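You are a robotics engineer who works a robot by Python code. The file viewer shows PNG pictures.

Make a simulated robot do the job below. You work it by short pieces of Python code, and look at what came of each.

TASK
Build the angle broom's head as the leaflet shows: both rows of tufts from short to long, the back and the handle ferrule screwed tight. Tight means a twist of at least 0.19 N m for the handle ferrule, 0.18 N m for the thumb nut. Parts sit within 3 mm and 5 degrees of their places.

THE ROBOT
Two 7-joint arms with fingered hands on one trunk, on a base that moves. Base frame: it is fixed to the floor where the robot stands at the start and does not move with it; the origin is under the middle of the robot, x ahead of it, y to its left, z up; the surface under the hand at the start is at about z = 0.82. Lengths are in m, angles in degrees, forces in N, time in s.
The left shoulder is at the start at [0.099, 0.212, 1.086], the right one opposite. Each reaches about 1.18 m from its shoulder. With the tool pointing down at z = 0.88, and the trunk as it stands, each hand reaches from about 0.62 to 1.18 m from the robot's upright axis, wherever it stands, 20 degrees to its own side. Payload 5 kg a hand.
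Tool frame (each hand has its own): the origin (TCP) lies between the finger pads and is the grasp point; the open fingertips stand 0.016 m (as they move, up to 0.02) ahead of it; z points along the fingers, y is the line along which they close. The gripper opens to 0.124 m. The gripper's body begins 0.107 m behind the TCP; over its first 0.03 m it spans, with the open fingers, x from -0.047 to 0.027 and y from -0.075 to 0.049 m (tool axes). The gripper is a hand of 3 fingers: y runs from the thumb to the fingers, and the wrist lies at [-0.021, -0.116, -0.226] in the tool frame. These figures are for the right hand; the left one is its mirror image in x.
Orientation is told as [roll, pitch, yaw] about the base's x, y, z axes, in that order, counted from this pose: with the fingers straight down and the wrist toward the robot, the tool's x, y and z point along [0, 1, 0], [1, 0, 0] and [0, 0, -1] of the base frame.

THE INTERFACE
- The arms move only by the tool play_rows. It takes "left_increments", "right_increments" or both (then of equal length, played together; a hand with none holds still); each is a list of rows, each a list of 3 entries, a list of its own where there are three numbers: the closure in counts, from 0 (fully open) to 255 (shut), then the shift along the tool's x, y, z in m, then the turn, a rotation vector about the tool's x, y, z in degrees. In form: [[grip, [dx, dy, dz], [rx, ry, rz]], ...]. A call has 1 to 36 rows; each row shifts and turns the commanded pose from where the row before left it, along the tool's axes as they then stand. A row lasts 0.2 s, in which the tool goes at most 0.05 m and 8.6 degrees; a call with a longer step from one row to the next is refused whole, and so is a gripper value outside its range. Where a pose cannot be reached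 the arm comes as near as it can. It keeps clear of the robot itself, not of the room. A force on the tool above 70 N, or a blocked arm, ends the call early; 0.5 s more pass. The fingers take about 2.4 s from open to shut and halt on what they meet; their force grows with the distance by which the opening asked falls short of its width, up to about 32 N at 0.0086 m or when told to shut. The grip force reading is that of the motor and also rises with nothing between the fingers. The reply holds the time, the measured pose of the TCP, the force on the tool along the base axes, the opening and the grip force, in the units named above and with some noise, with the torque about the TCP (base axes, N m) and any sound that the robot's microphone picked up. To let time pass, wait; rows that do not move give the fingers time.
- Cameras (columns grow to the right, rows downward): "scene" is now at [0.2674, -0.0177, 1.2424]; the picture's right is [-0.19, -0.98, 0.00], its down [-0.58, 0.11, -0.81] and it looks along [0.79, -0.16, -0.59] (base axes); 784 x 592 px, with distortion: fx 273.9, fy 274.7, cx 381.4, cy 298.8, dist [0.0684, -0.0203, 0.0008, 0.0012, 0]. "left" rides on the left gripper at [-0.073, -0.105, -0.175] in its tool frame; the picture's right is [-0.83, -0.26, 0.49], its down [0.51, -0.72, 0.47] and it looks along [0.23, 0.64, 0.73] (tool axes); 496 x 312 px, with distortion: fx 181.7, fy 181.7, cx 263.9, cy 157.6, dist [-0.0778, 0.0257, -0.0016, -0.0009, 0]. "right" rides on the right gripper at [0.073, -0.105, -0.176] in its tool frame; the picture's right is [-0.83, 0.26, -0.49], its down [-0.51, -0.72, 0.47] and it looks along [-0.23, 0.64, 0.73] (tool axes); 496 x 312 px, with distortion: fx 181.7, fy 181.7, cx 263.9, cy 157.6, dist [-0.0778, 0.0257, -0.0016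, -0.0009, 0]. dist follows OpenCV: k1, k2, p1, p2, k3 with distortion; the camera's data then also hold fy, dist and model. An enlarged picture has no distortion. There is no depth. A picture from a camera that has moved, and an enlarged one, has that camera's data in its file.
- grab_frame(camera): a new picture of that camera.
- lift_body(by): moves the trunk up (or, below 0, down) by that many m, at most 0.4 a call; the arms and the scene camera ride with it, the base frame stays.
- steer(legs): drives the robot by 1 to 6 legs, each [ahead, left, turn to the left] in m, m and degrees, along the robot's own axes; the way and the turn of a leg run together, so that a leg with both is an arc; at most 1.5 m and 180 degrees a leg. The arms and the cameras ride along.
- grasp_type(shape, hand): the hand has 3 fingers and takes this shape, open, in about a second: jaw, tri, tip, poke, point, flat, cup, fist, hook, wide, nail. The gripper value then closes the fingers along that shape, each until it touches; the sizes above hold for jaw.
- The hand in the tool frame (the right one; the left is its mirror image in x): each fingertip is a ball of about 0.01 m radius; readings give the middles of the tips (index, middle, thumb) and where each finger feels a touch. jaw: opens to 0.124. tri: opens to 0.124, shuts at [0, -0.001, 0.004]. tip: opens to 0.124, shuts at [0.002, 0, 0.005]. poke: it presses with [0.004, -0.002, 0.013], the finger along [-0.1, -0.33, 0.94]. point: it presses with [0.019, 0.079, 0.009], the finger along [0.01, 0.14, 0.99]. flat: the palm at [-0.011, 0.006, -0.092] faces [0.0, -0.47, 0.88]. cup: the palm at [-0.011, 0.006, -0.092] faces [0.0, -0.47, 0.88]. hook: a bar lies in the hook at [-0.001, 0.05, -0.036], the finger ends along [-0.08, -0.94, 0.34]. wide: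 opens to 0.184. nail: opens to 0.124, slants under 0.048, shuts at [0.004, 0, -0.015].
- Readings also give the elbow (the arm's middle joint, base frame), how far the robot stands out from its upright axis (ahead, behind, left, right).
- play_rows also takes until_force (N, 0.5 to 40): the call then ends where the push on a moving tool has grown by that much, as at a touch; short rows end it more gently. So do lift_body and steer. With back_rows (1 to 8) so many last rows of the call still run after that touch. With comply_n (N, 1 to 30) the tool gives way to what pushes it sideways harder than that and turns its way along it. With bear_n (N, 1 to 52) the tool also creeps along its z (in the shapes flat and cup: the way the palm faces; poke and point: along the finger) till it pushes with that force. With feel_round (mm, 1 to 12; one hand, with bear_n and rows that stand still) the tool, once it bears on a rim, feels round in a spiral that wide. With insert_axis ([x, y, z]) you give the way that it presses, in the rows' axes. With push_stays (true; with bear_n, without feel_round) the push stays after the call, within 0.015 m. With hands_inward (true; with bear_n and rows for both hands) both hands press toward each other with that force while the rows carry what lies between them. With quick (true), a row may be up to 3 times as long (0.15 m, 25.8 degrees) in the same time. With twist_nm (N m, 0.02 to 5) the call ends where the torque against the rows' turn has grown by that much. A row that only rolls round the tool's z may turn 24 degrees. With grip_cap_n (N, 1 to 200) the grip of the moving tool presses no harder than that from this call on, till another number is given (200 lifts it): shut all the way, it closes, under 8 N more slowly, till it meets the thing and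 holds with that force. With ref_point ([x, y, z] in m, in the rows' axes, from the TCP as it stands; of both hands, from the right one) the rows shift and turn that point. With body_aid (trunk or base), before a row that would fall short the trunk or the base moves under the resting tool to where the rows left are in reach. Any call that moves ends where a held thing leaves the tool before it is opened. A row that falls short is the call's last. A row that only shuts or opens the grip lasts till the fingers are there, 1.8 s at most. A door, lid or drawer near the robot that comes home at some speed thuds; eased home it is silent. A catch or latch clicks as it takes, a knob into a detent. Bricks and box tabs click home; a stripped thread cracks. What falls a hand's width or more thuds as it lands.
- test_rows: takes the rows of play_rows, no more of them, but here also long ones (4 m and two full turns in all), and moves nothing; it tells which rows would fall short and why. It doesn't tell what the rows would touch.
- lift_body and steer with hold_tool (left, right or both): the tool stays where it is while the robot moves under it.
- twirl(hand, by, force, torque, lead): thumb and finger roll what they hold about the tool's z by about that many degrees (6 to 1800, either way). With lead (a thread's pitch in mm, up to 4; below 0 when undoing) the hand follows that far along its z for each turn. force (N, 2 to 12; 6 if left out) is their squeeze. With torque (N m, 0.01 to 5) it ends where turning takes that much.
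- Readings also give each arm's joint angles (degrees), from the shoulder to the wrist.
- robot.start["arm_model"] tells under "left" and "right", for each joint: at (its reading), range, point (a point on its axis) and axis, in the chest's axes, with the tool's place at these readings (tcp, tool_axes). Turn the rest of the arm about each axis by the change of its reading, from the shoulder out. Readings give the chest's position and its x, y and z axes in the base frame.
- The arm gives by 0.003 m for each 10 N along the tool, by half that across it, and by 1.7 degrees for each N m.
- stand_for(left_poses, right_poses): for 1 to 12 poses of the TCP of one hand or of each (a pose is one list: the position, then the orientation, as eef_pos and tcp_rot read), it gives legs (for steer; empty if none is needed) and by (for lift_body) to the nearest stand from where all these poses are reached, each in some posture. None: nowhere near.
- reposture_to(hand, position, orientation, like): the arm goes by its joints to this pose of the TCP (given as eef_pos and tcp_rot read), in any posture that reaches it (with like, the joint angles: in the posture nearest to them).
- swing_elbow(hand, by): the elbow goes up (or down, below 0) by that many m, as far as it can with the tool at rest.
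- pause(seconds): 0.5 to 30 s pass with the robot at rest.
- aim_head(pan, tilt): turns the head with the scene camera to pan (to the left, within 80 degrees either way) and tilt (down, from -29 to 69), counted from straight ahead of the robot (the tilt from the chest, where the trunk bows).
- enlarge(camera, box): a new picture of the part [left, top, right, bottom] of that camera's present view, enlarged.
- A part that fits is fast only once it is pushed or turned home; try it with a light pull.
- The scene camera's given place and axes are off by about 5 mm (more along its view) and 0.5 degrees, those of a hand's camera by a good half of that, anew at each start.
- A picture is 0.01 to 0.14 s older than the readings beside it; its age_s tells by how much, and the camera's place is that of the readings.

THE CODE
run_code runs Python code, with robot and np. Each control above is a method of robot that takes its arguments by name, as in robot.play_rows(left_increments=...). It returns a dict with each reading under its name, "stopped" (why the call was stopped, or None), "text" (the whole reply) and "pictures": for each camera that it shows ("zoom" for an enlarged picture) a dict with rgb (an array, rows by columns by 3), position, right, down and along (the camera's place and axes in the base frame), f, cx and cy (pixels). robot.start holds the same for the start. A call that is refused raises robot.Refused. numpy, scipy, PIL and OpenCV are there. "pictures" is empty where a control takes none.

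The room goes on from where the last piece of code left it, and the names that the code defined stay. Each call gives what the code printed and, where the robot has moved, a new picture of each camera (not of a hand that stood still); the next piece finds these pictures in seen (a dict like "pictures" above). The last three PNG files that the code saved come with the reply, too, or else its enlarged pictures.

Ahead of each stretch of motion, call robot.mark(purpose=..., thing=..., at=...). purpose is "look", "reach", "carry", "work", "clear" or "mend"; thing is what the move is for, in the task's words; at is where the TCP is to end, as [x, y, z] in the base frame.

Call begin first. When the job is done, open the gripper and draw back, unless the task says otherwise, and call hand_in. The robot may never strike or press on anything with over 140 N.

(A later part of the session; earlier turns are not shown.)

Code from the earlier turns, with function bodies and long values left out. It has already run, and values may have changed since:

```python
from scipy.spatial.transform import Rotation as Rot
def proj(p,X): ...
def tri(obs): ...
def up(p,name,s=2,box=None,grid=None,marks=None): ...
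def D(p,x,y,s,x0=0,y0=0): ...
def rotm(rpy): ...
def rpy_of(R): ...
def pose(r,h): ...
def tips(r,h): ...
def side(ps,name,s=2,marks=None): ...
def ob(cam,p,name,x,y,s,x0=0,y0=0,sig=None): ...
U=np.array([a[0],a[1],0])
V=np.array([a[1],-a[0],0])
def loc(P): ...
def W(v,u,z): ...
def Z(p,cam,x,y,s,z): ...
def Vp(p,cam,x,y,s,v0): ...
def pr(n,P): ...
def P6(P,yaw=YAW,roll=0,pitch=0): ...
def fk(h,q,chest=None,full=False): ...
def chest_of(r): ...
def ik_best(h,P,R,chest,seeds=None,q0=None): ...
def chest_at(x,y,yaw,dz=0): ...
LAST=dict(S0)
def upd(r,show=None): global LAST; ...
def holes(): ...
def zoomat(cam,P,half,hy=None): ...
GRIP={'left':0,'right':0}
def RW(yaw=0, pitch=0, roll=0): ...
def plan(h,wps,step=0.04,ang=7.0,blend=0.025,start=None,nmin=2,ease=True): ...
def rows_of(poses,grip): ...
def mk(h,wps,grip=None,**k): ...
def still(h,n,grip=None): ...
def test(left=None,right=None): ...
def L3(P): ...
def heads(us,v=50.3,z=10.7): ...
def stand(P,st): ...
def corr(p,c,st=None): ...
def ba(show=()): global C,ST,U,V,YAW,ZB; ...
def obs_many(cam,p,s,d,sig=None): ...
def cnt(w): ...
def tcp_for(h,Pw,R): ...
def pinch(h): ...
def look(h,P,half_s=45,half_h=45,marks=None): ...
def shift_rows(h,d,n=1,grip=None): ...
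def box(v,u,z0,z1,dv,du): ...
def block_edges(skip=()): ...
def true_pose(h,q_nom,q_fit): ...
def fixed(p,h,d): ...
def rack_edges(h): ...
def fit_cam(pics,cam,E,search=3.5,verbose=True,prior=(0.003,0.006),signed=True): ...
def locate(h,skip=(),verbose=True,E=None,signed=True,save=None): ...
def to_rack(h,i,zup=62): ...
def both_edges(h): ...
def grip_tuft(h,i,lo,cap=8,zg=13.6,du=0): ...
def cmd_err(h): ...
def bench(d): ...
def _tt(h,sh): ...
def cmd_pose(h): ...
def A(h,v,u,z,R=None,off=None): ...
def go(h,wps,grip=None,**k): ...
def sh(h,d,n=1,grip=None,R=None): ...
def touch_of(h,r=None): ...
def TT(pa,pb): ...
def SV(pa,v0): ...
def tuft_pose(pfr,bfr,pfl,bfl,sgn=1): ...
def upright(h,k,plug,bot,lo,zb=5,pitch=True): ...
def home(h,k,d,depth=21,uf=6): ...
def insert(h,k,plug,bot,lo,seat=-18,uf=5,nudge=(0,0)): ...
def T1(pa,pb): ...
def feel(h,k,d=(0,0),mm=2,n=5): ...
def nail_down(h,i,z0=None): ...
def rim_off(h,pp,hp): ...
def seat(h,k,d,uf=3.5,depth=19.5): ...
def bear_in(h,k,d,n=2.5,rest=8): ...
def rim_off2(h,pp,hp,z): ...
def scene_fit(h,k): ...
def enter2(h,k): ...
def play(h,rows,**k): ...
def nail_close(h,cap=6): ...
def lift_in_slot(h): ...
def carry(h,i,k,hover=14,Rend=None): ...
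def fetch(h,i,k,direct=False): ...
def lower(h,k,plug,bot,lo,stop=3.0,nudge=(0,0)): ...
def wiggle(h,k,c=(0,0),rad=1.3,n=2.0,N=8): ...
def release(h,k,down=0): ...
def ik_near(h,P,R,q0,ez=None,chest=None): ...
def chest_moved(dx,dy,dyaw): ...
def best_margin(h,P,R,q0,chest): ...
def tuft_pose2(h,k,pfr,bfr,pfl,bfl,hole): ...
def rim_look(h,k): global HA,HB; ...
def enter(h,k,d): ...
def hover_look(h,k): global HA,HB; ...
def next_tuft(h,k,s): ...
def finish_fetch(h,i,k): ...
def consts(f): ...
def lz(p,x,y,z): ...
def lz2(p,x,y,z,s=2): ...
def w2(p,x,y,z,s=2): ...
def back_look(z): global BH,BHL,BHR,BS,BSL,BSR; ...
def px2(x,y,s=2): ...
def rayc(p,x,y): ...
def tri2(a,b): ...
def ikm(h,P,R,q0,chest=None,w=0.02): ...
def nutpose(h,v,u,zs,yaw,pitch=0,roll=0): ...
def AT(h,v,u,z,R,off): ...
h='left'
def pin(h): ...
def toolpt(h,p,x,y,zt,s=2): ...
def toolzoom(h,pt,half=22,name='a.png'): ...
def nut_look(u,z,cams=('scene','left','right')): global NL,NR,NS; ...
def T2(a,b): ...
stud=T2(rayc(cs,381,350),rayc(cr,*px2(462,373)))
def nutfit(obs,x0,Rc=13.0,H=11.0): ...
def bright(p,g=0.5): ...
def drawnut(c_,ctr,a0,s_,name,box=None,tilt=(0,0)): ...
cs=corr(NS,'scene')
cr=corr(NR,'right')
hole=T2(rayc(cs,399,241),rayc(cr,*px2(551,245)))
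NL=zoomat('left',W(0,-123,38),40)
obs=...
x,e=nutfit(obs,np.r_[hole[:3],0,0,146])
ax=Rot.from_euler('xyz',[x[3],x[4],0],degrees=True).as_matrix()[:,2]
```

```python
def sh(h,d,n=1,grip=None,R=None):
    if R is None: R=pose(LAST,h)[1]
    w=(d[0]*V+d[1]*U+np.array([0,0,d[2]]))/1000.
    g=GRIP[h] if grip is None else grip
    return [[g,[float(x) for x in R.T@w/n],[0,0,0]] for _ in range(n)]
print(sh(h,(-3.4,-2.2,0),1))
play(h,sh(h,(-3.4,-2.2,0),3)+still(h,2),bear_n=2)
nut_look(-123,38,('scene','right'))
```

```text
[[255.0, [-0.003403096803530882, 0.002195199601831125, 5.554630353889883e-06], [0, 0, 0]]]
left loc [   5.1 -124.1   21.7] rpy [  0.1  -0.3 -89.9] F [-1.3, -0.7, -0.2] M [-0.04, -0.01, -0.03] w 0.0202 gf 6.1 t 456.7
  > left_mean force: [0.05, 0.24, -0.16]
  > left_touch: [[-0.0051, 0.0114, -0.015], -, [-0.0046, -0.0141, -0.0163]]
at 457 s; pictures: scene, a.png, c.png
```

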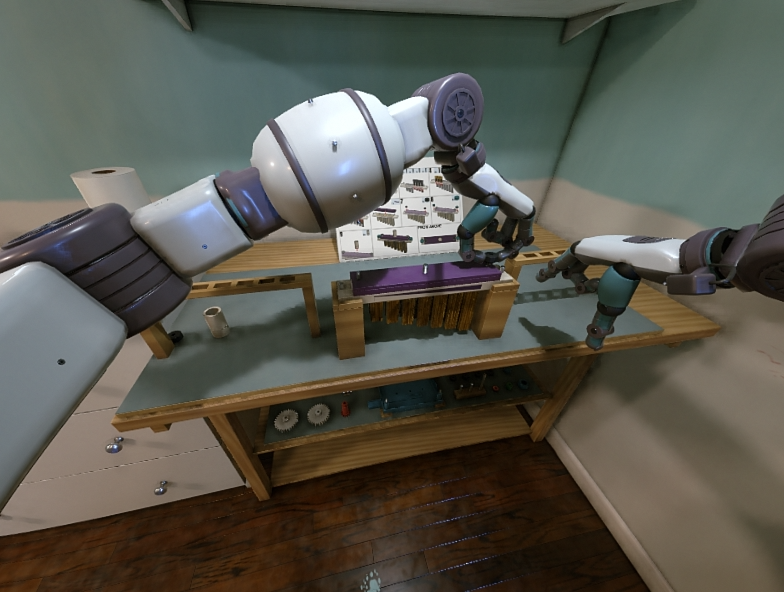

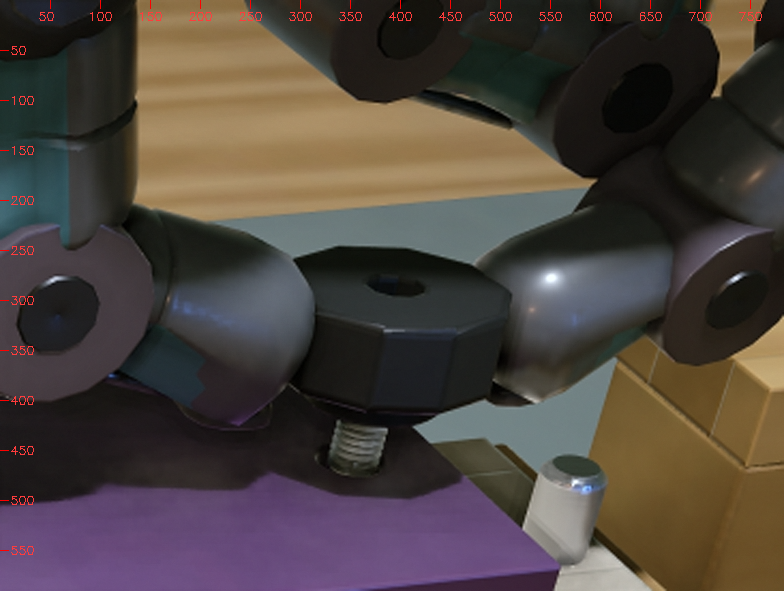

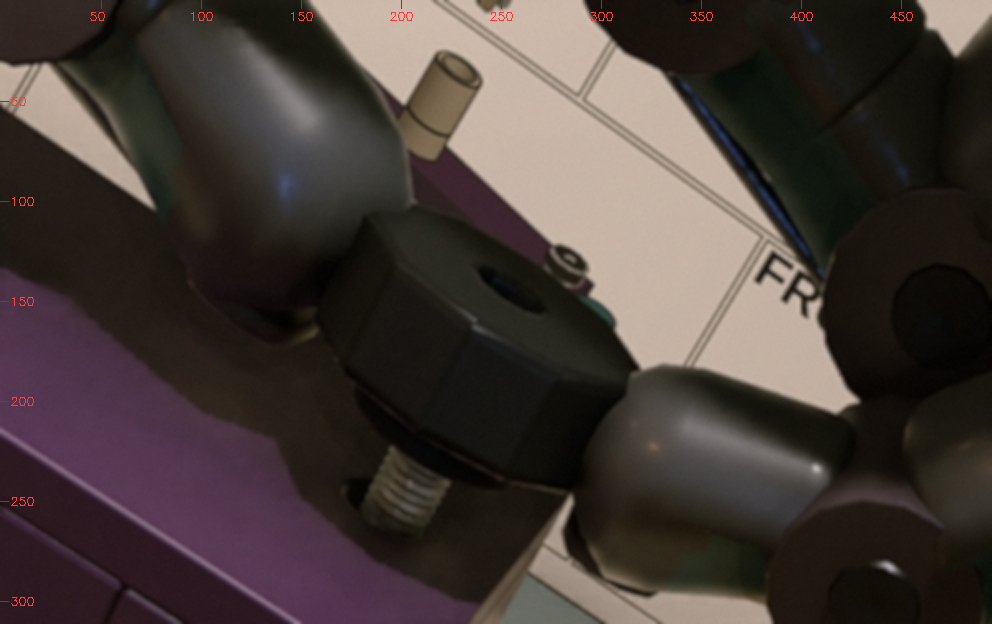

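```python
cs=corr(NS,'scene'); cr=corr(NR,'right')
hole=T2(rayc(cs,396,285),rayc(cr,*px2(511,289))); print(hole, hole-stud)
robot.mark(purpose='work',thing='thumb nut 1',at=L3(W(5,-124,11)))
play(h,still(h,6),bear_n=2.5)
nut_look(-123,38,('scene','right'))
```

```text
[  -1.22 -121.63   41.1     0.25] [ 0.74 -0.09  8.27 -0.02]
left loc [   4.9 -124.6   16.4] rpy [  0.1  -0.3 -89.9] F [-0.3, -1.1, 1.9] M [0.02, -0.02, -0.02] w 0.0201 gf 6.4 t 458.2
  > left_mean force: [0.08, -0.11, 0.59]
  > left_touch: [[-0.0043, 0.0113, -0.0153], -, [-0.0039, -0.0138, -0.0169]]
at 458 s; pictures: scene, left, a.png, c.png
```

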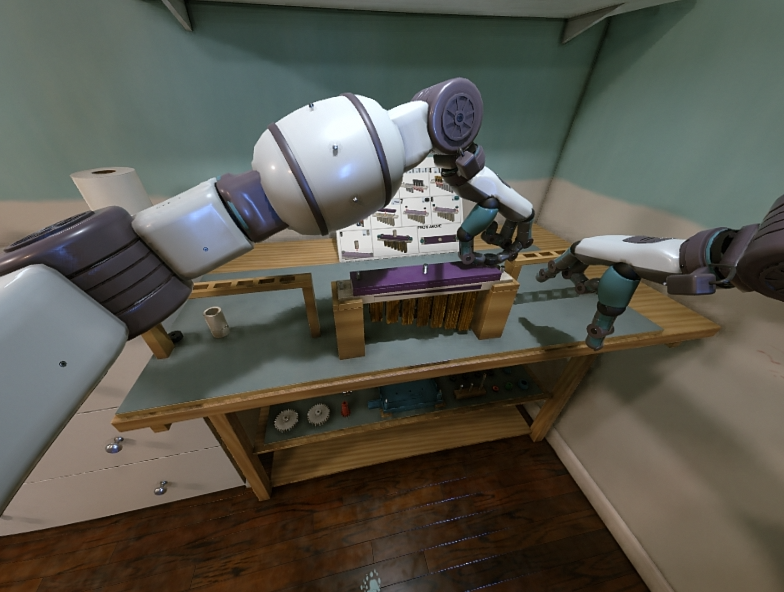

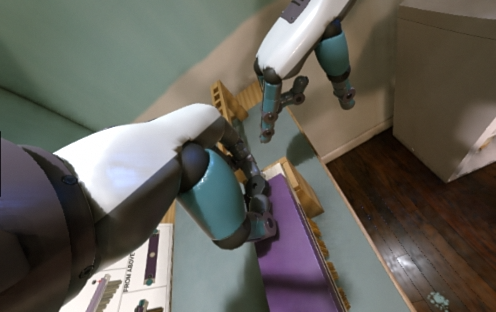

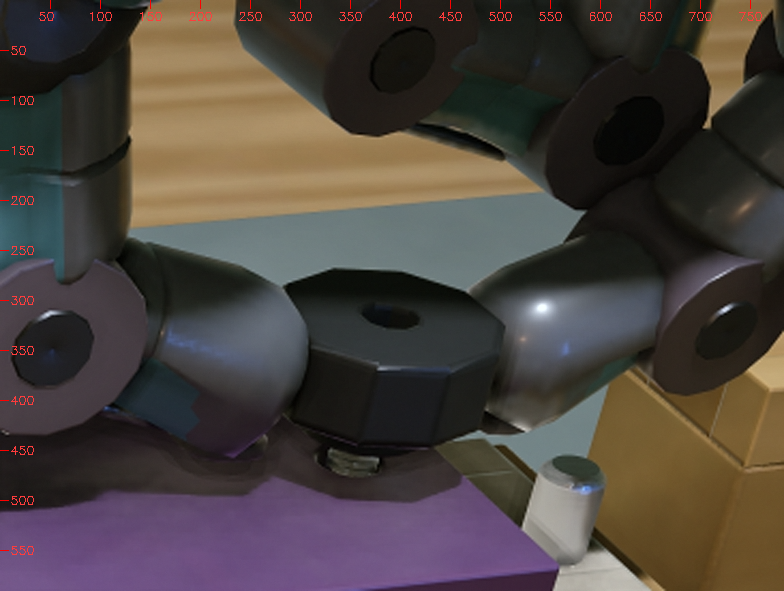

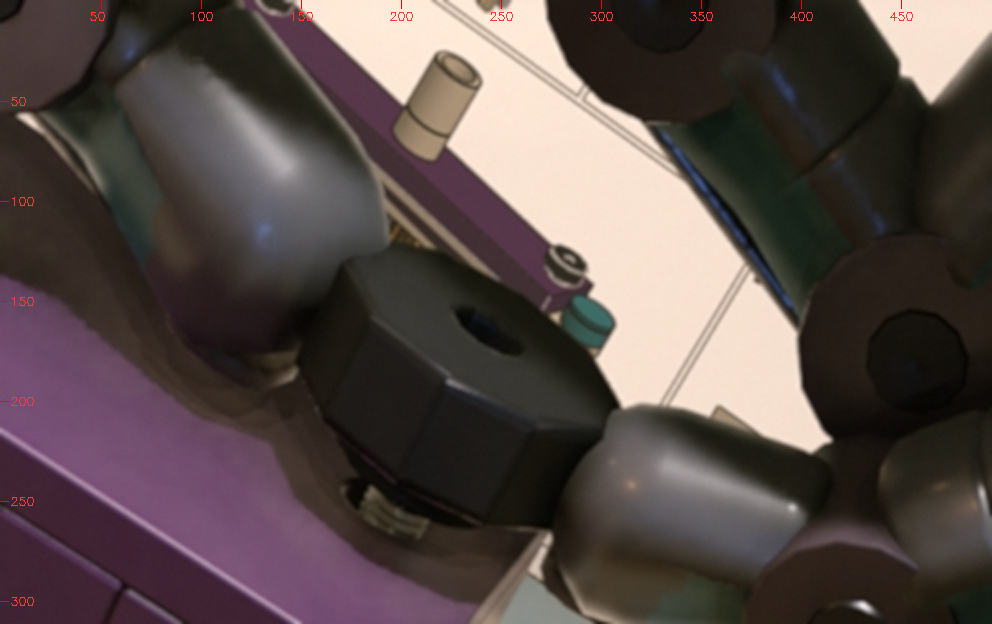

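```python
cs=corr(NS,'scene'); cr=corr(NR,'right')
hole=T2(rayc(cs,391,316),rayc(cr,*px2(490,331))); print(hole, hole-stud)
def tw(h,**k):
    r=robot.twirl(hand=h,**k); upd(r,[h])
    txt=[l for l in r['text'].split('\n') if not any(l.startswith(x) for x in ('left_','right_','t:','trunk','robot x','stands','chest','head pan','left joints','right joints'))]
    print('\n'.join(txt)); print(r.get(h+'_touch'),r[h+'_fingertips'])
    GRIP[h]=cnt(r[h+'_grip_width']*1000)
    return r
r=tw(h,by=540,lead=1.0,force=6,torque=0.12)
nut_look(-123,38,('scene','right'))
```

```text
[  -1.63 -121.76   37.21    0.2 ] [ 0.33 -0.22  4.38 -0.07]
left loc [   4.8 -123.4   12.8] rpy [  0.1  -0.3 -89.9] F [0.0, -0.1, 0.3] M [-0.01, -0.02, 0.03] w 0.0292 gf 0.1 t 492.3
fingers rolled: 537.0
strokes: 17
None [[-0.0063, 0.0244, -0.0151], [0.013, -0.0031, -0.0616], [-0.0012, -0.0258, -0.0173]]
at 492 s; pictures: scene, left, a.png, c.png
```

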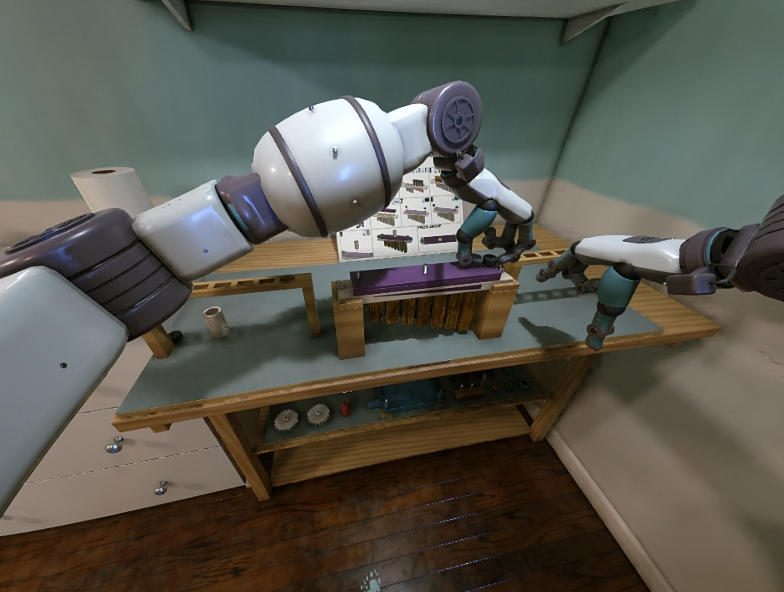

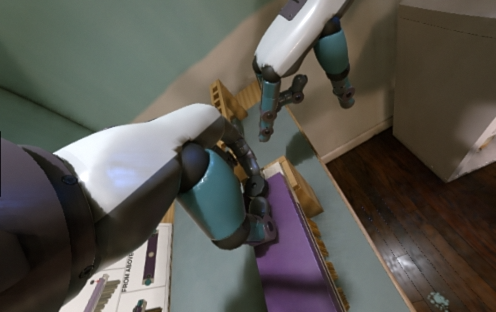

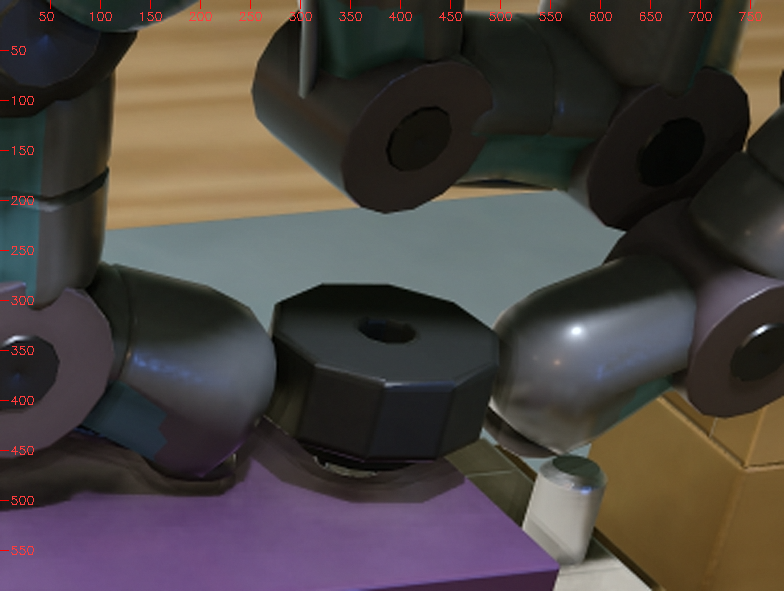

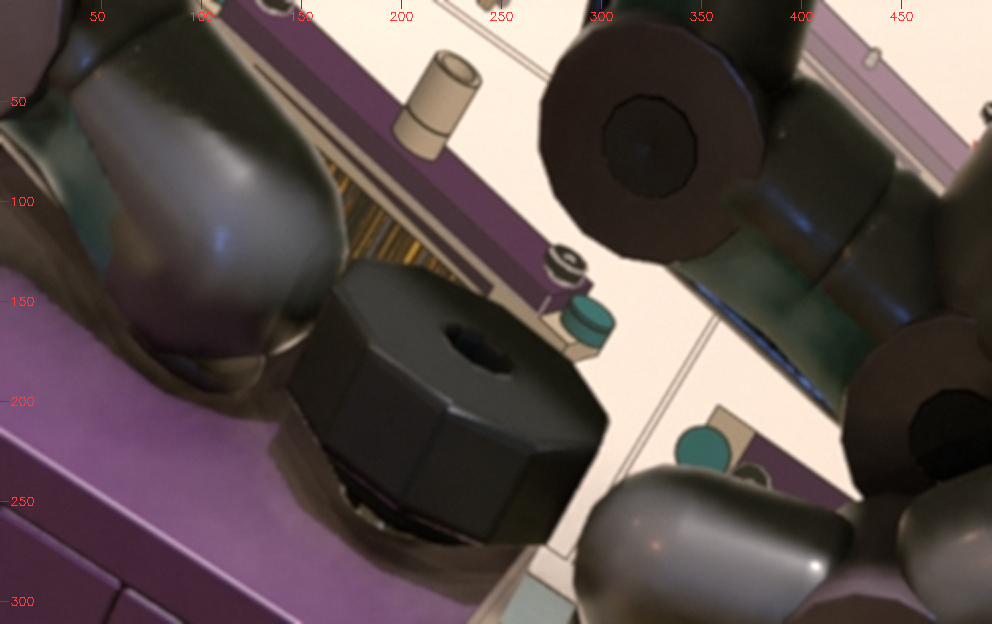

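```python
cs=corr(NS,'scene'); cr=corr(NR,'right')
hole=T2(rayc(cs,387,330),rayc(cr,*px2(479,349))); print(hole, hole-stud)
play(h,sh(h,(0,-0.3,2.5),1))
r=tw(h,by=1300,lead=1.0,force=6,torque=0.25)
nut_look(-123,38,('scene','right'))
```

```text
[  -1.63 -121.64   35.36    0.25] [ 0.33 -0.1   2.53 -0.02]
left loc [   5.1 -124.3   17.1] rpy [  0.1  -0.4 -89.9] F [-0.6, 1.5, -0.6] M [-0.03, 0.04, -0.03] w 0.0295 gf 0.2 t 492.8
left loc [   4.6 -123.7   15.6] rpy [  0.1  -0.3 -89.9] F [0.1, -0.2, 0.5] M [-0.01, 0.01, 0.02] w 0.0244 gf 0.0 t 554.4
fingers rolled: 1066.0
strokes: 30
None [[-0.0134, 0.0231, -0.0146], [0.0133, -0.0028, -0.0625], [0.0058, -0.0226, -0.0164]]
at 555 s; pictures: scene, a.png, c.png
```

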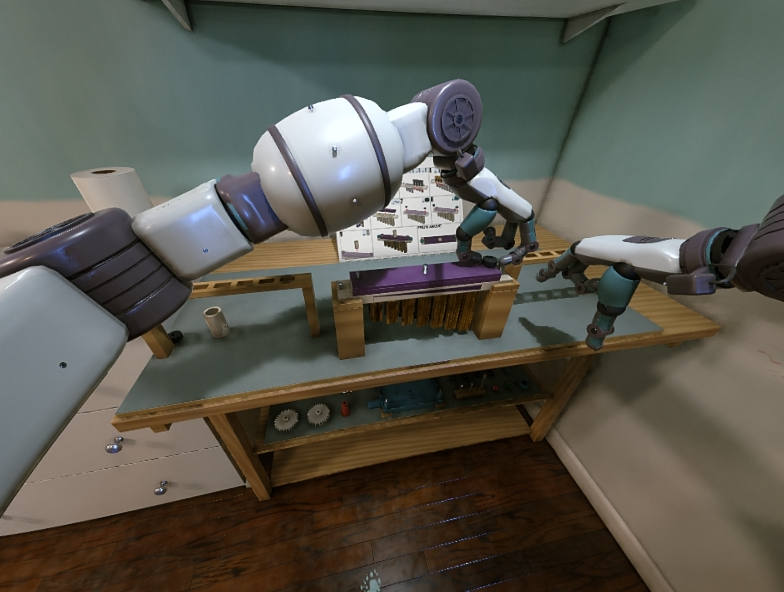

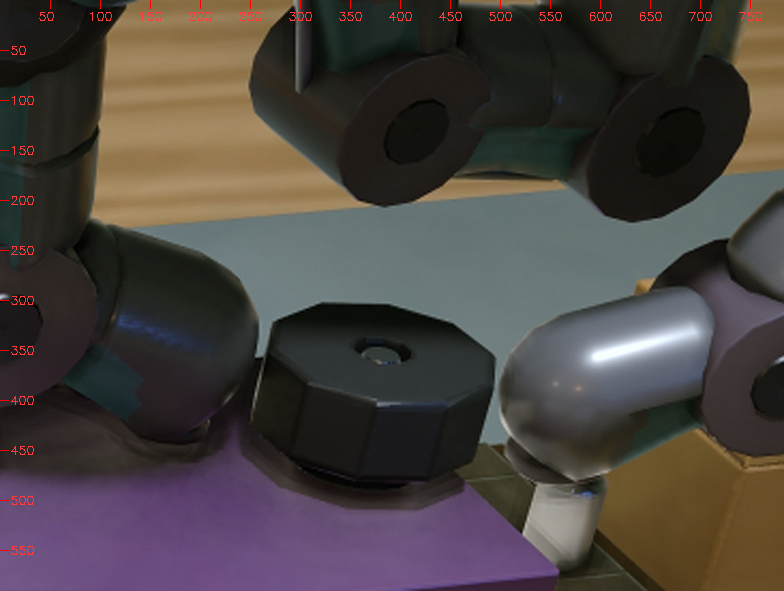

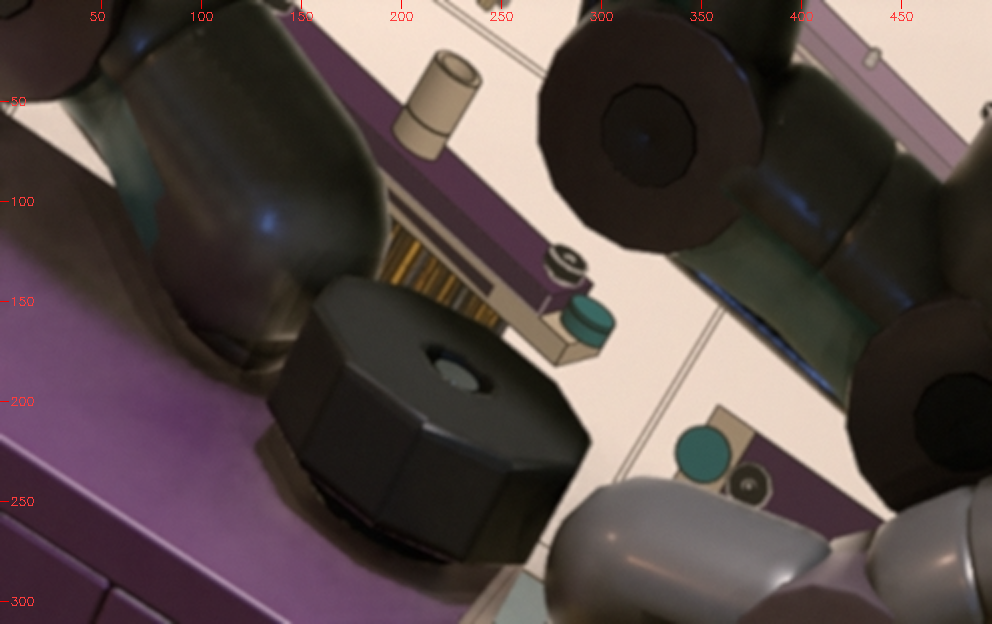

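```python
cs=corr(NS,'scene'); cr=corr(NR,'right')
hole=T2(rayc(cs,382,351),rayc(cr,*px2(459,369))); print(hole, hole-stud)
play(h,sh(h,(0,0,-1.8),1))
r=tw(h,by=720,lead=1.0,force=6,torque=0.25)
nut_look(-123,38,('scene','right'))
```

```text
[  -2.69 -121.06   33.23    0.17] [-0.73  0.48  0.4  -0.1 ]
left loc [   6.7 -123.7   12.3] rpy [  0.   -0.3 -89.9] F [-0.1, 0.6, 0.6] M [0.03, 0.0, -0.03] w 0.0267 gf 5.9 t 555.2
  > left_touch: [-, -, [-0.0059, -0.0149, -0.0159]]
left loc [   7.7 -141.5    9.2] rpy [  -0.1    0.7 -150.3] F [11.4, 1.6, 1.0] M [0.01, 0.09, -0.17] w 0.0387 gf 0.0 t 583.8
STOPPED: it turns too hard, or the strokes slip, at about 0.15 N m
fingers rolled: 124.0
strokes: 3
stopped: it turns too hard, or the strokes slip, at about 0.15 N m
[None, None, [-0.0095, -0.0258, -0.006]] [[-0.0037, 0.0278, -0.015], [0.0133, -0.0045, -0.0567], [-0.0011, -0.0318, -0.0157]]
at 584 s; pictures: scene, left, a.png, c.png
```

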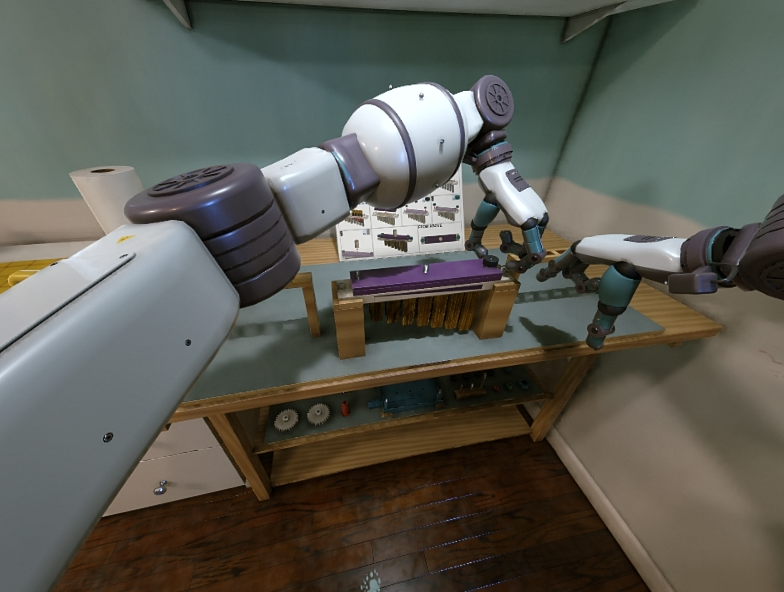

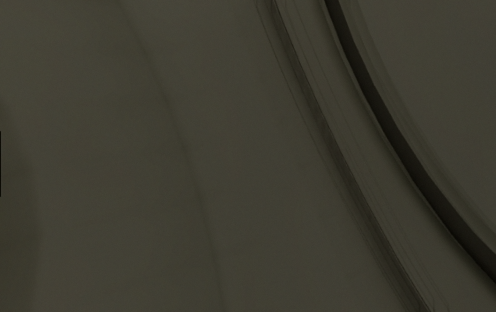

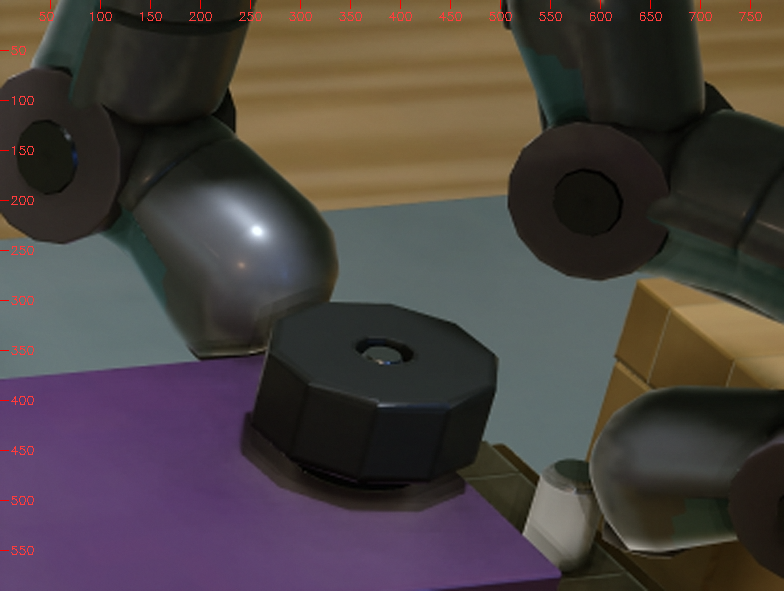

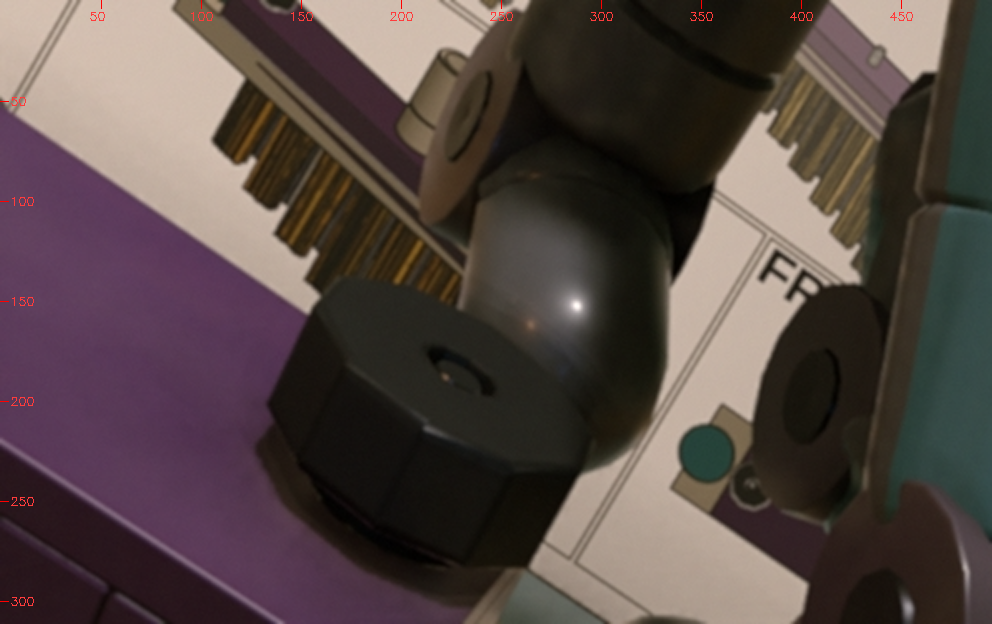

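```python
cs=corr(NS,'scene'); cr=corr(NR,'right')
hole=T2(rayc(cs,383,351),rayc(cr,*px2(461,370))); print(hole, hole-stud)
c0=lz(cs,383,351,hole[2])
for xy in ((307,385),(376,405),(446,407),(489,390),(497,357),(456,324),(388,304),(322,302)):
    d_=lz(cs,*xy,hole[2])-c0; print(np.round(np.hypot(d_[0],d_[1]),1),np.round(np.degrees(np.arctan2(d_[1],d_[0]))%36,1),end=' | ')
robot.mark(purpose='mend',thing='thumb nut 1',at=L3(W(4,-122,32)))
GRIP[h]=cnt(38)
play(h,sh(h,(2.5,0,3),1)+sh(h,(1,2,20),2))
print(LAST['left_joint angles'])
```

```text
[  -2.48 -121.29   32.76    0.48] [-0.52  0.25 -0.07  0.21]
14.4 7.5 | 14.2 4.2 | 14.1 0.8 | 13.4 33.1 | 13.2 0.8 | 13.0 3.2 | 12.9 4.7 | 12.9 4.0 | left loc [   5.6 -141.1   32.7] rpy [  -0.1    0.7 -150.3] F [-0.2, 0.5, -0.3] M [0.0, 0.01, -0.01] w 0.0391 gf 0.0 t 584.9
[134.7, -11.6, -82.6, 50.1, 129.1, -96.7, -82.5]
at 585 s; pictures: scene, left
```

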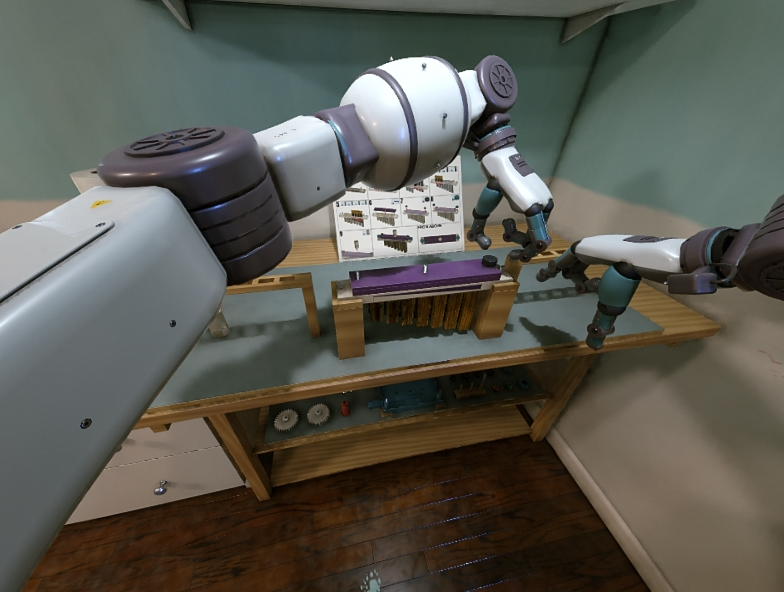

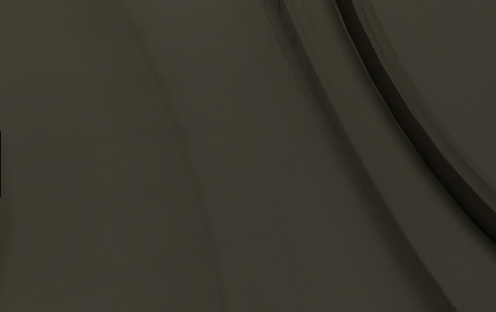

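```python
Rt=RW(-51,0,0)
PC=(-0.0038,0,0)
st=cmd_pose(h)[:2]
Pn=W(0.3,-123,0)-Rt@np.array(PC)
poses=plan(h,[(Pn+[0,0,0.033],Rt),(Pn+[0,0,0.0145],Rt)],start=st,step=0.012,ang=8,blend=0.004)
print(len(poses))
play(h,rows_of(poses,cnt(36))+still(h,1,cnt(36)))
print(LAST['left_joint angles'],LAST['left_fingertips'])
c=toolzoom(h,(-0.0038,0,-0.017),40,'b.png'); up(bright(c,0.6),'b.png',2,grid=50)
nut_look(-123,28,('scene','right'))
```

```text
17
left loc [   3.2 -119.8   13.7] rpy [ -0.2   0.1 -50.8] F [0.0, -0.9, -0.2] M [0.03, -0.03, -0.02] w 0.0363 gf 0.0 t 588.9
[148.8, 6.8, -99.7, 94.4, 87.4, -52.4, 43.2] [[-0.0049, 0.0286, -0.0155], [0.0126, -0.0043, -0.0559], [-0.0033, -0.0297, -0.0162]]
at 589 s; pictures: scene, left, b.png, a.png, c.png
```

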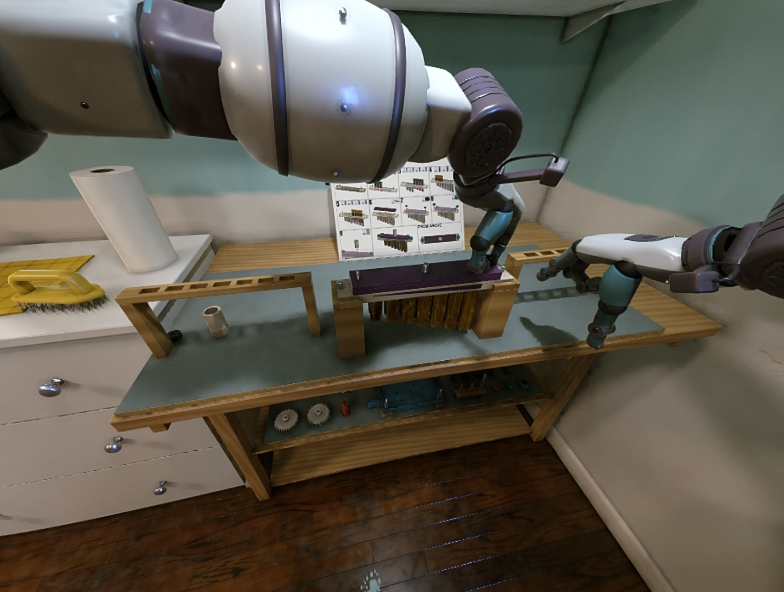

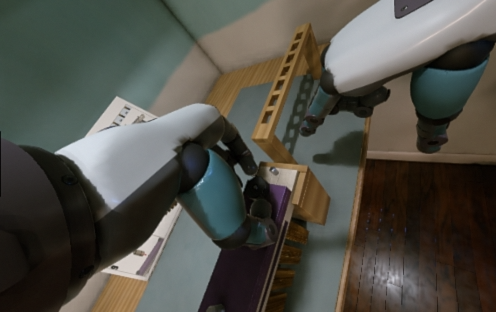

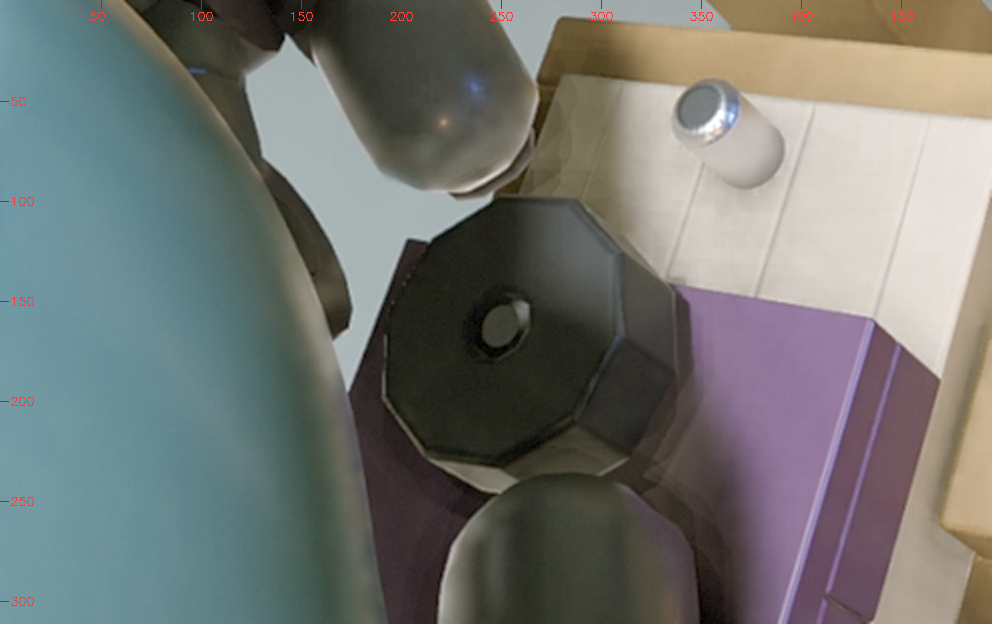

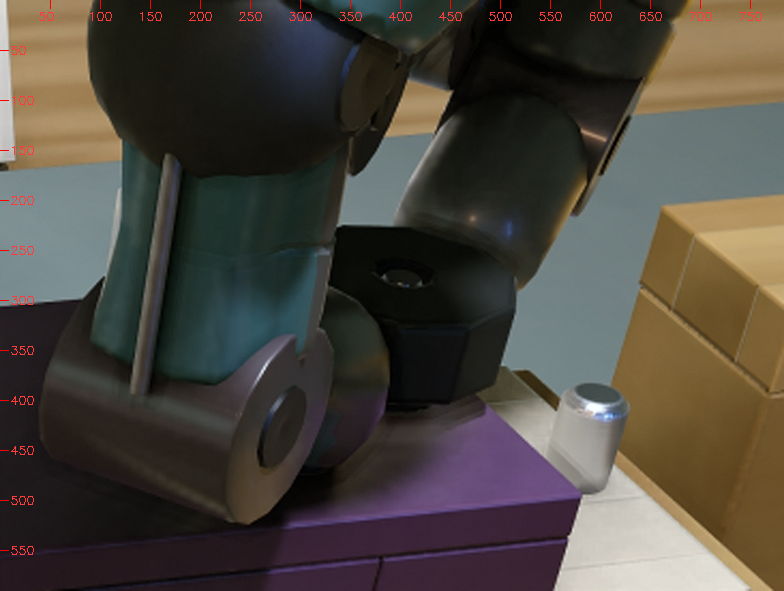

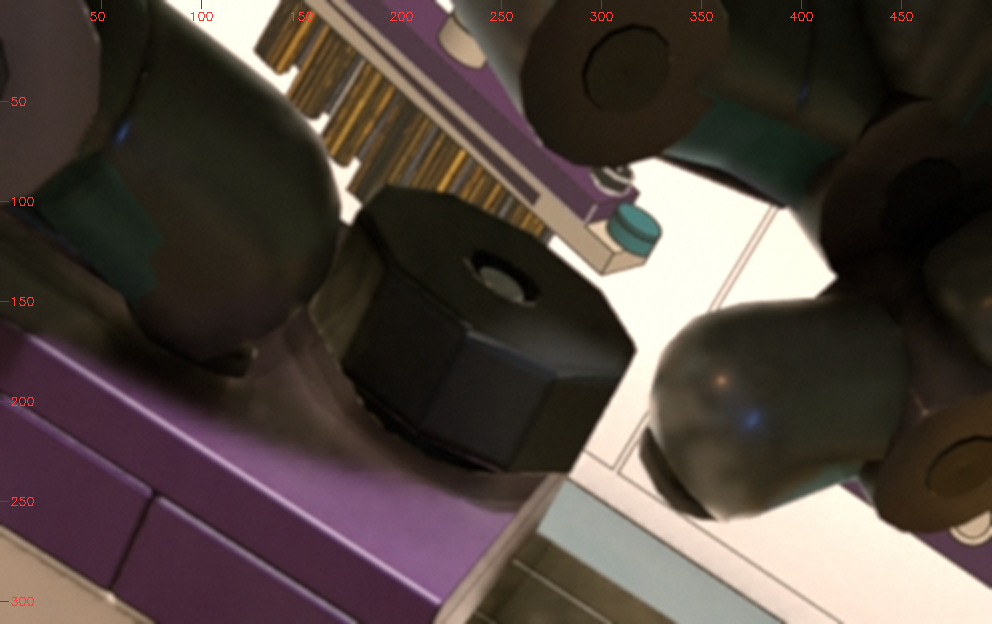

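```python
for zt in (-0.016,-0.017,-0.018): print(toolpt(h,c,498,323,zt))
cs=corr(NS,'scene'); cr=corr(NR,'right')
print(T2(rayc(cs,403,273),rayc(cr,*px2(501,278))))
X,e=tri2(rayc(c,*px2(498,323)),rayc(cs,403,273)); Pm,Rm=pose(LAST,h); print(Rm.T@(X-Pm)*1000,e)
print([np.round(np.degrees(np.arctan2(*(toolpt(h,c,*xy,-0.017)-toolpt(h,c,498,323,-0.017))[:2])),1) for xy in ((497,197),(578,199),(618,250),(620,336),(573,421),(495,465),(423,452),(385,392))])
```

```text
[ -2.3274   0.535  -16.    ]
[ -2.7856  -0.1625 -17.    ]
[ -3.2439  -0.8599 -18.    ]
[  -2.17 -121.06   32.92    0.76]
[ -4.4103  -1.9841 -19.5059] 0.8704658367090883
[np.float64(-15.4), np.float64(-56.4), np.float64(-88.9), np.float64(-125.3), np.float64(-161.4), np.float64(162.8), np.float64(127.1), np.float64(91.2)]
at 589 s; pictures: none, as the robot has not moved
```

```python
robot.mark(purpose='work',thing='thumb nut 1',at=L3(W(4,-121,13)))
play(h,[[GRIP[h],[0.0004,0,0.0011],[0,0,0]]]+still(h,3,255),grip_cap_n=18)
print(LAST['left_fingertips'])
g=robot.grab_frame(camera='left'); print([k for k in g.keys()])
c=toolzoom(h,(-0.0038,0,-0.017),40,'b.png'); up(bright(c,0.6),'b.png',2,grid=50)
nut_look(-123,28,('scene','right'))
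```

```text
left loc [   3.6 -120.4   11.9] rpy [ -0.3   0.1 -50.9] F [0.8, 1.0, 2.0] M [-0.02, -0.02, -0.03] w 0.0209 gf 9.0 t 590.7
  > left_mean force: [0.35, -0.8, 1.03]
  > left_touch: [[-0.0044, 0.0115, -0.0145], -, [-0.0049, -0.0149, -0.0163]]
[[-0.005, 0.0181, -0.0159], [0.0136, -0.0049, -0.0636], [-0.0027, -0.0228, -0.0171]]
['stopped', 'text', 'taken', 'pictures']
at 591 s; pictures: scene, left, b.png, a.png, c.png
```

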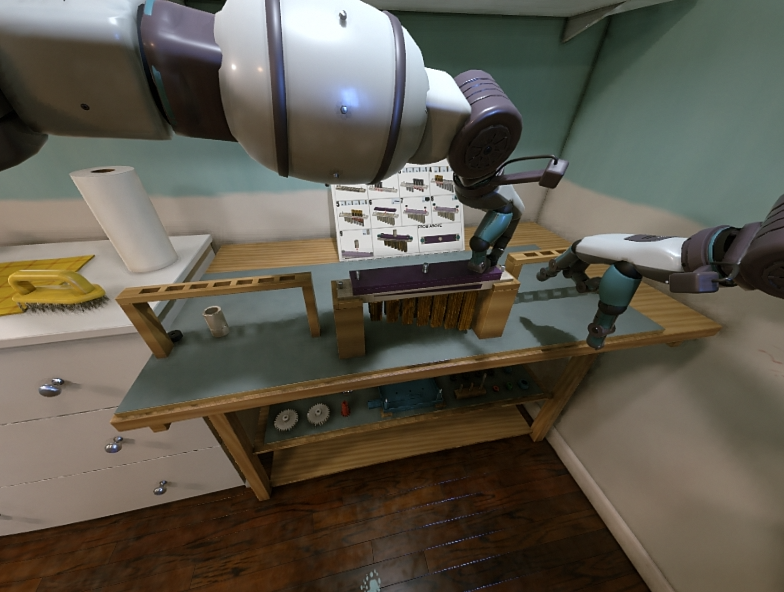

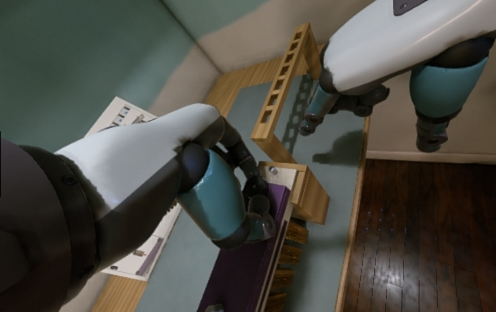

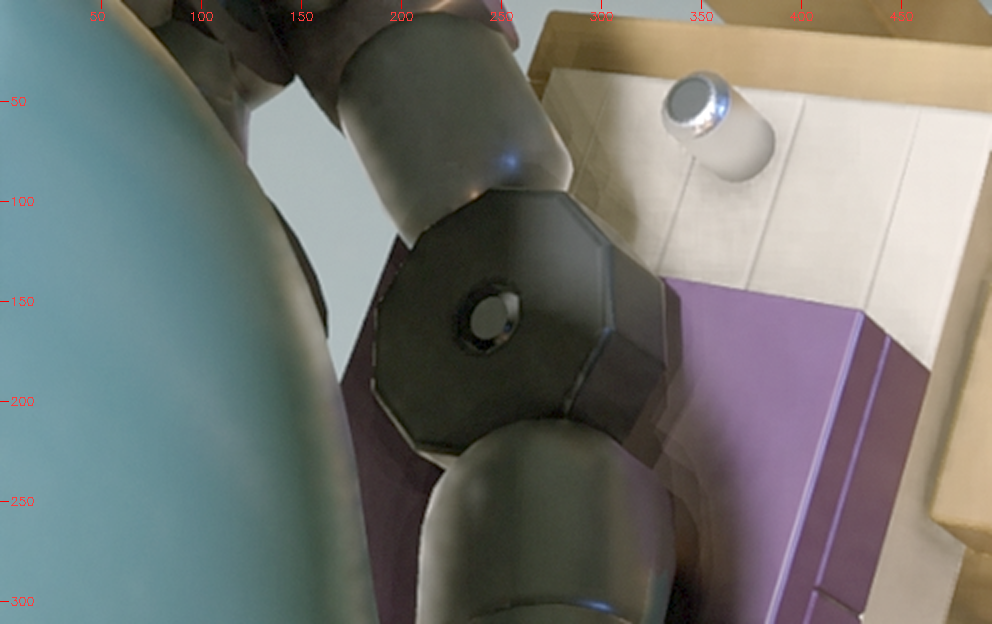

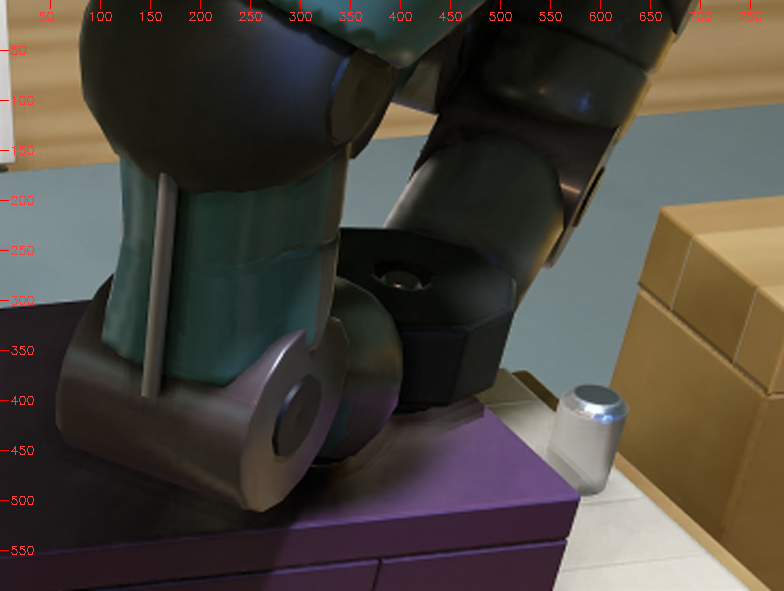

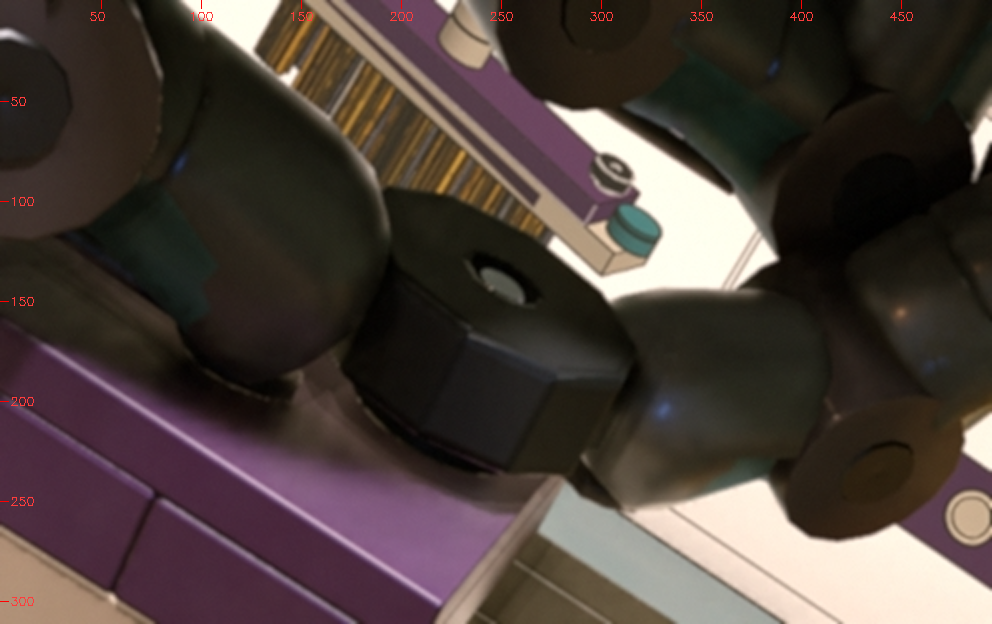

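```python
play(h,still(h,3,255),grip_cap_n=22)
NC=[-0.0046,-0.0017,0.0]
def tq(h,NC):
    Pm,Rm=pose(LAST,h); F=np.array(LAST[h+'_wrist_force']); M=np.array(LAST[h+'_moment'])
    return float((M-np.cross(Rm@np.array(NC),F))[2])
print(tq(h,NC))
play(h,[[255,[0,0,0],[0,0,2.0]]]*8,ref_point=NC,twist_nm=0.24)
print(tq(h,NC),LAST['left_fingertips'])
c=toolzoom(h,(-0.0038,0,-0.017),40,'b.png'); up(bright(c,0.6),'b.png',2,grid=50)
nut_look(-123,28,('scene','right'))
```

```text
left loc [   4.  -120.3   12. ] rpy [ -0.3   0.  -50.9] F [0.7, 1.3, 2.3] M [-0.03, 0.01, -0.04] w 0.0195 gf 17.7 t 591.8
  > left_mean force: [0.66, 0.48, 2.14]
  > left_touch: [[-0.0042, 0.0108, -0.0147], -, [-0.0052, -0.0164, -0.0154]]
-0.03442239033709666
left loc [   5.2 -120.9   12.3] rpy [  0.1  -0.2 -66.8] F [-0.1, -0.1, -1.1] M [0.03, 0.01, 0.15] w 0.0185 gf 21.9 t 593.9
  > left_touch: [[-0.0049, 0.0105, -0.0142], -, [-0.0063, -0.0156, -0.0173]]
0.14947198354756397 [[-0.0045, 0.0172, -0.0148], [0.0134, -0.0027, -0.0711], [-0.0054, -0.0231, -0.0176]]
at 594 s; pictures: scene, left, b.png, a.png, c.png
```

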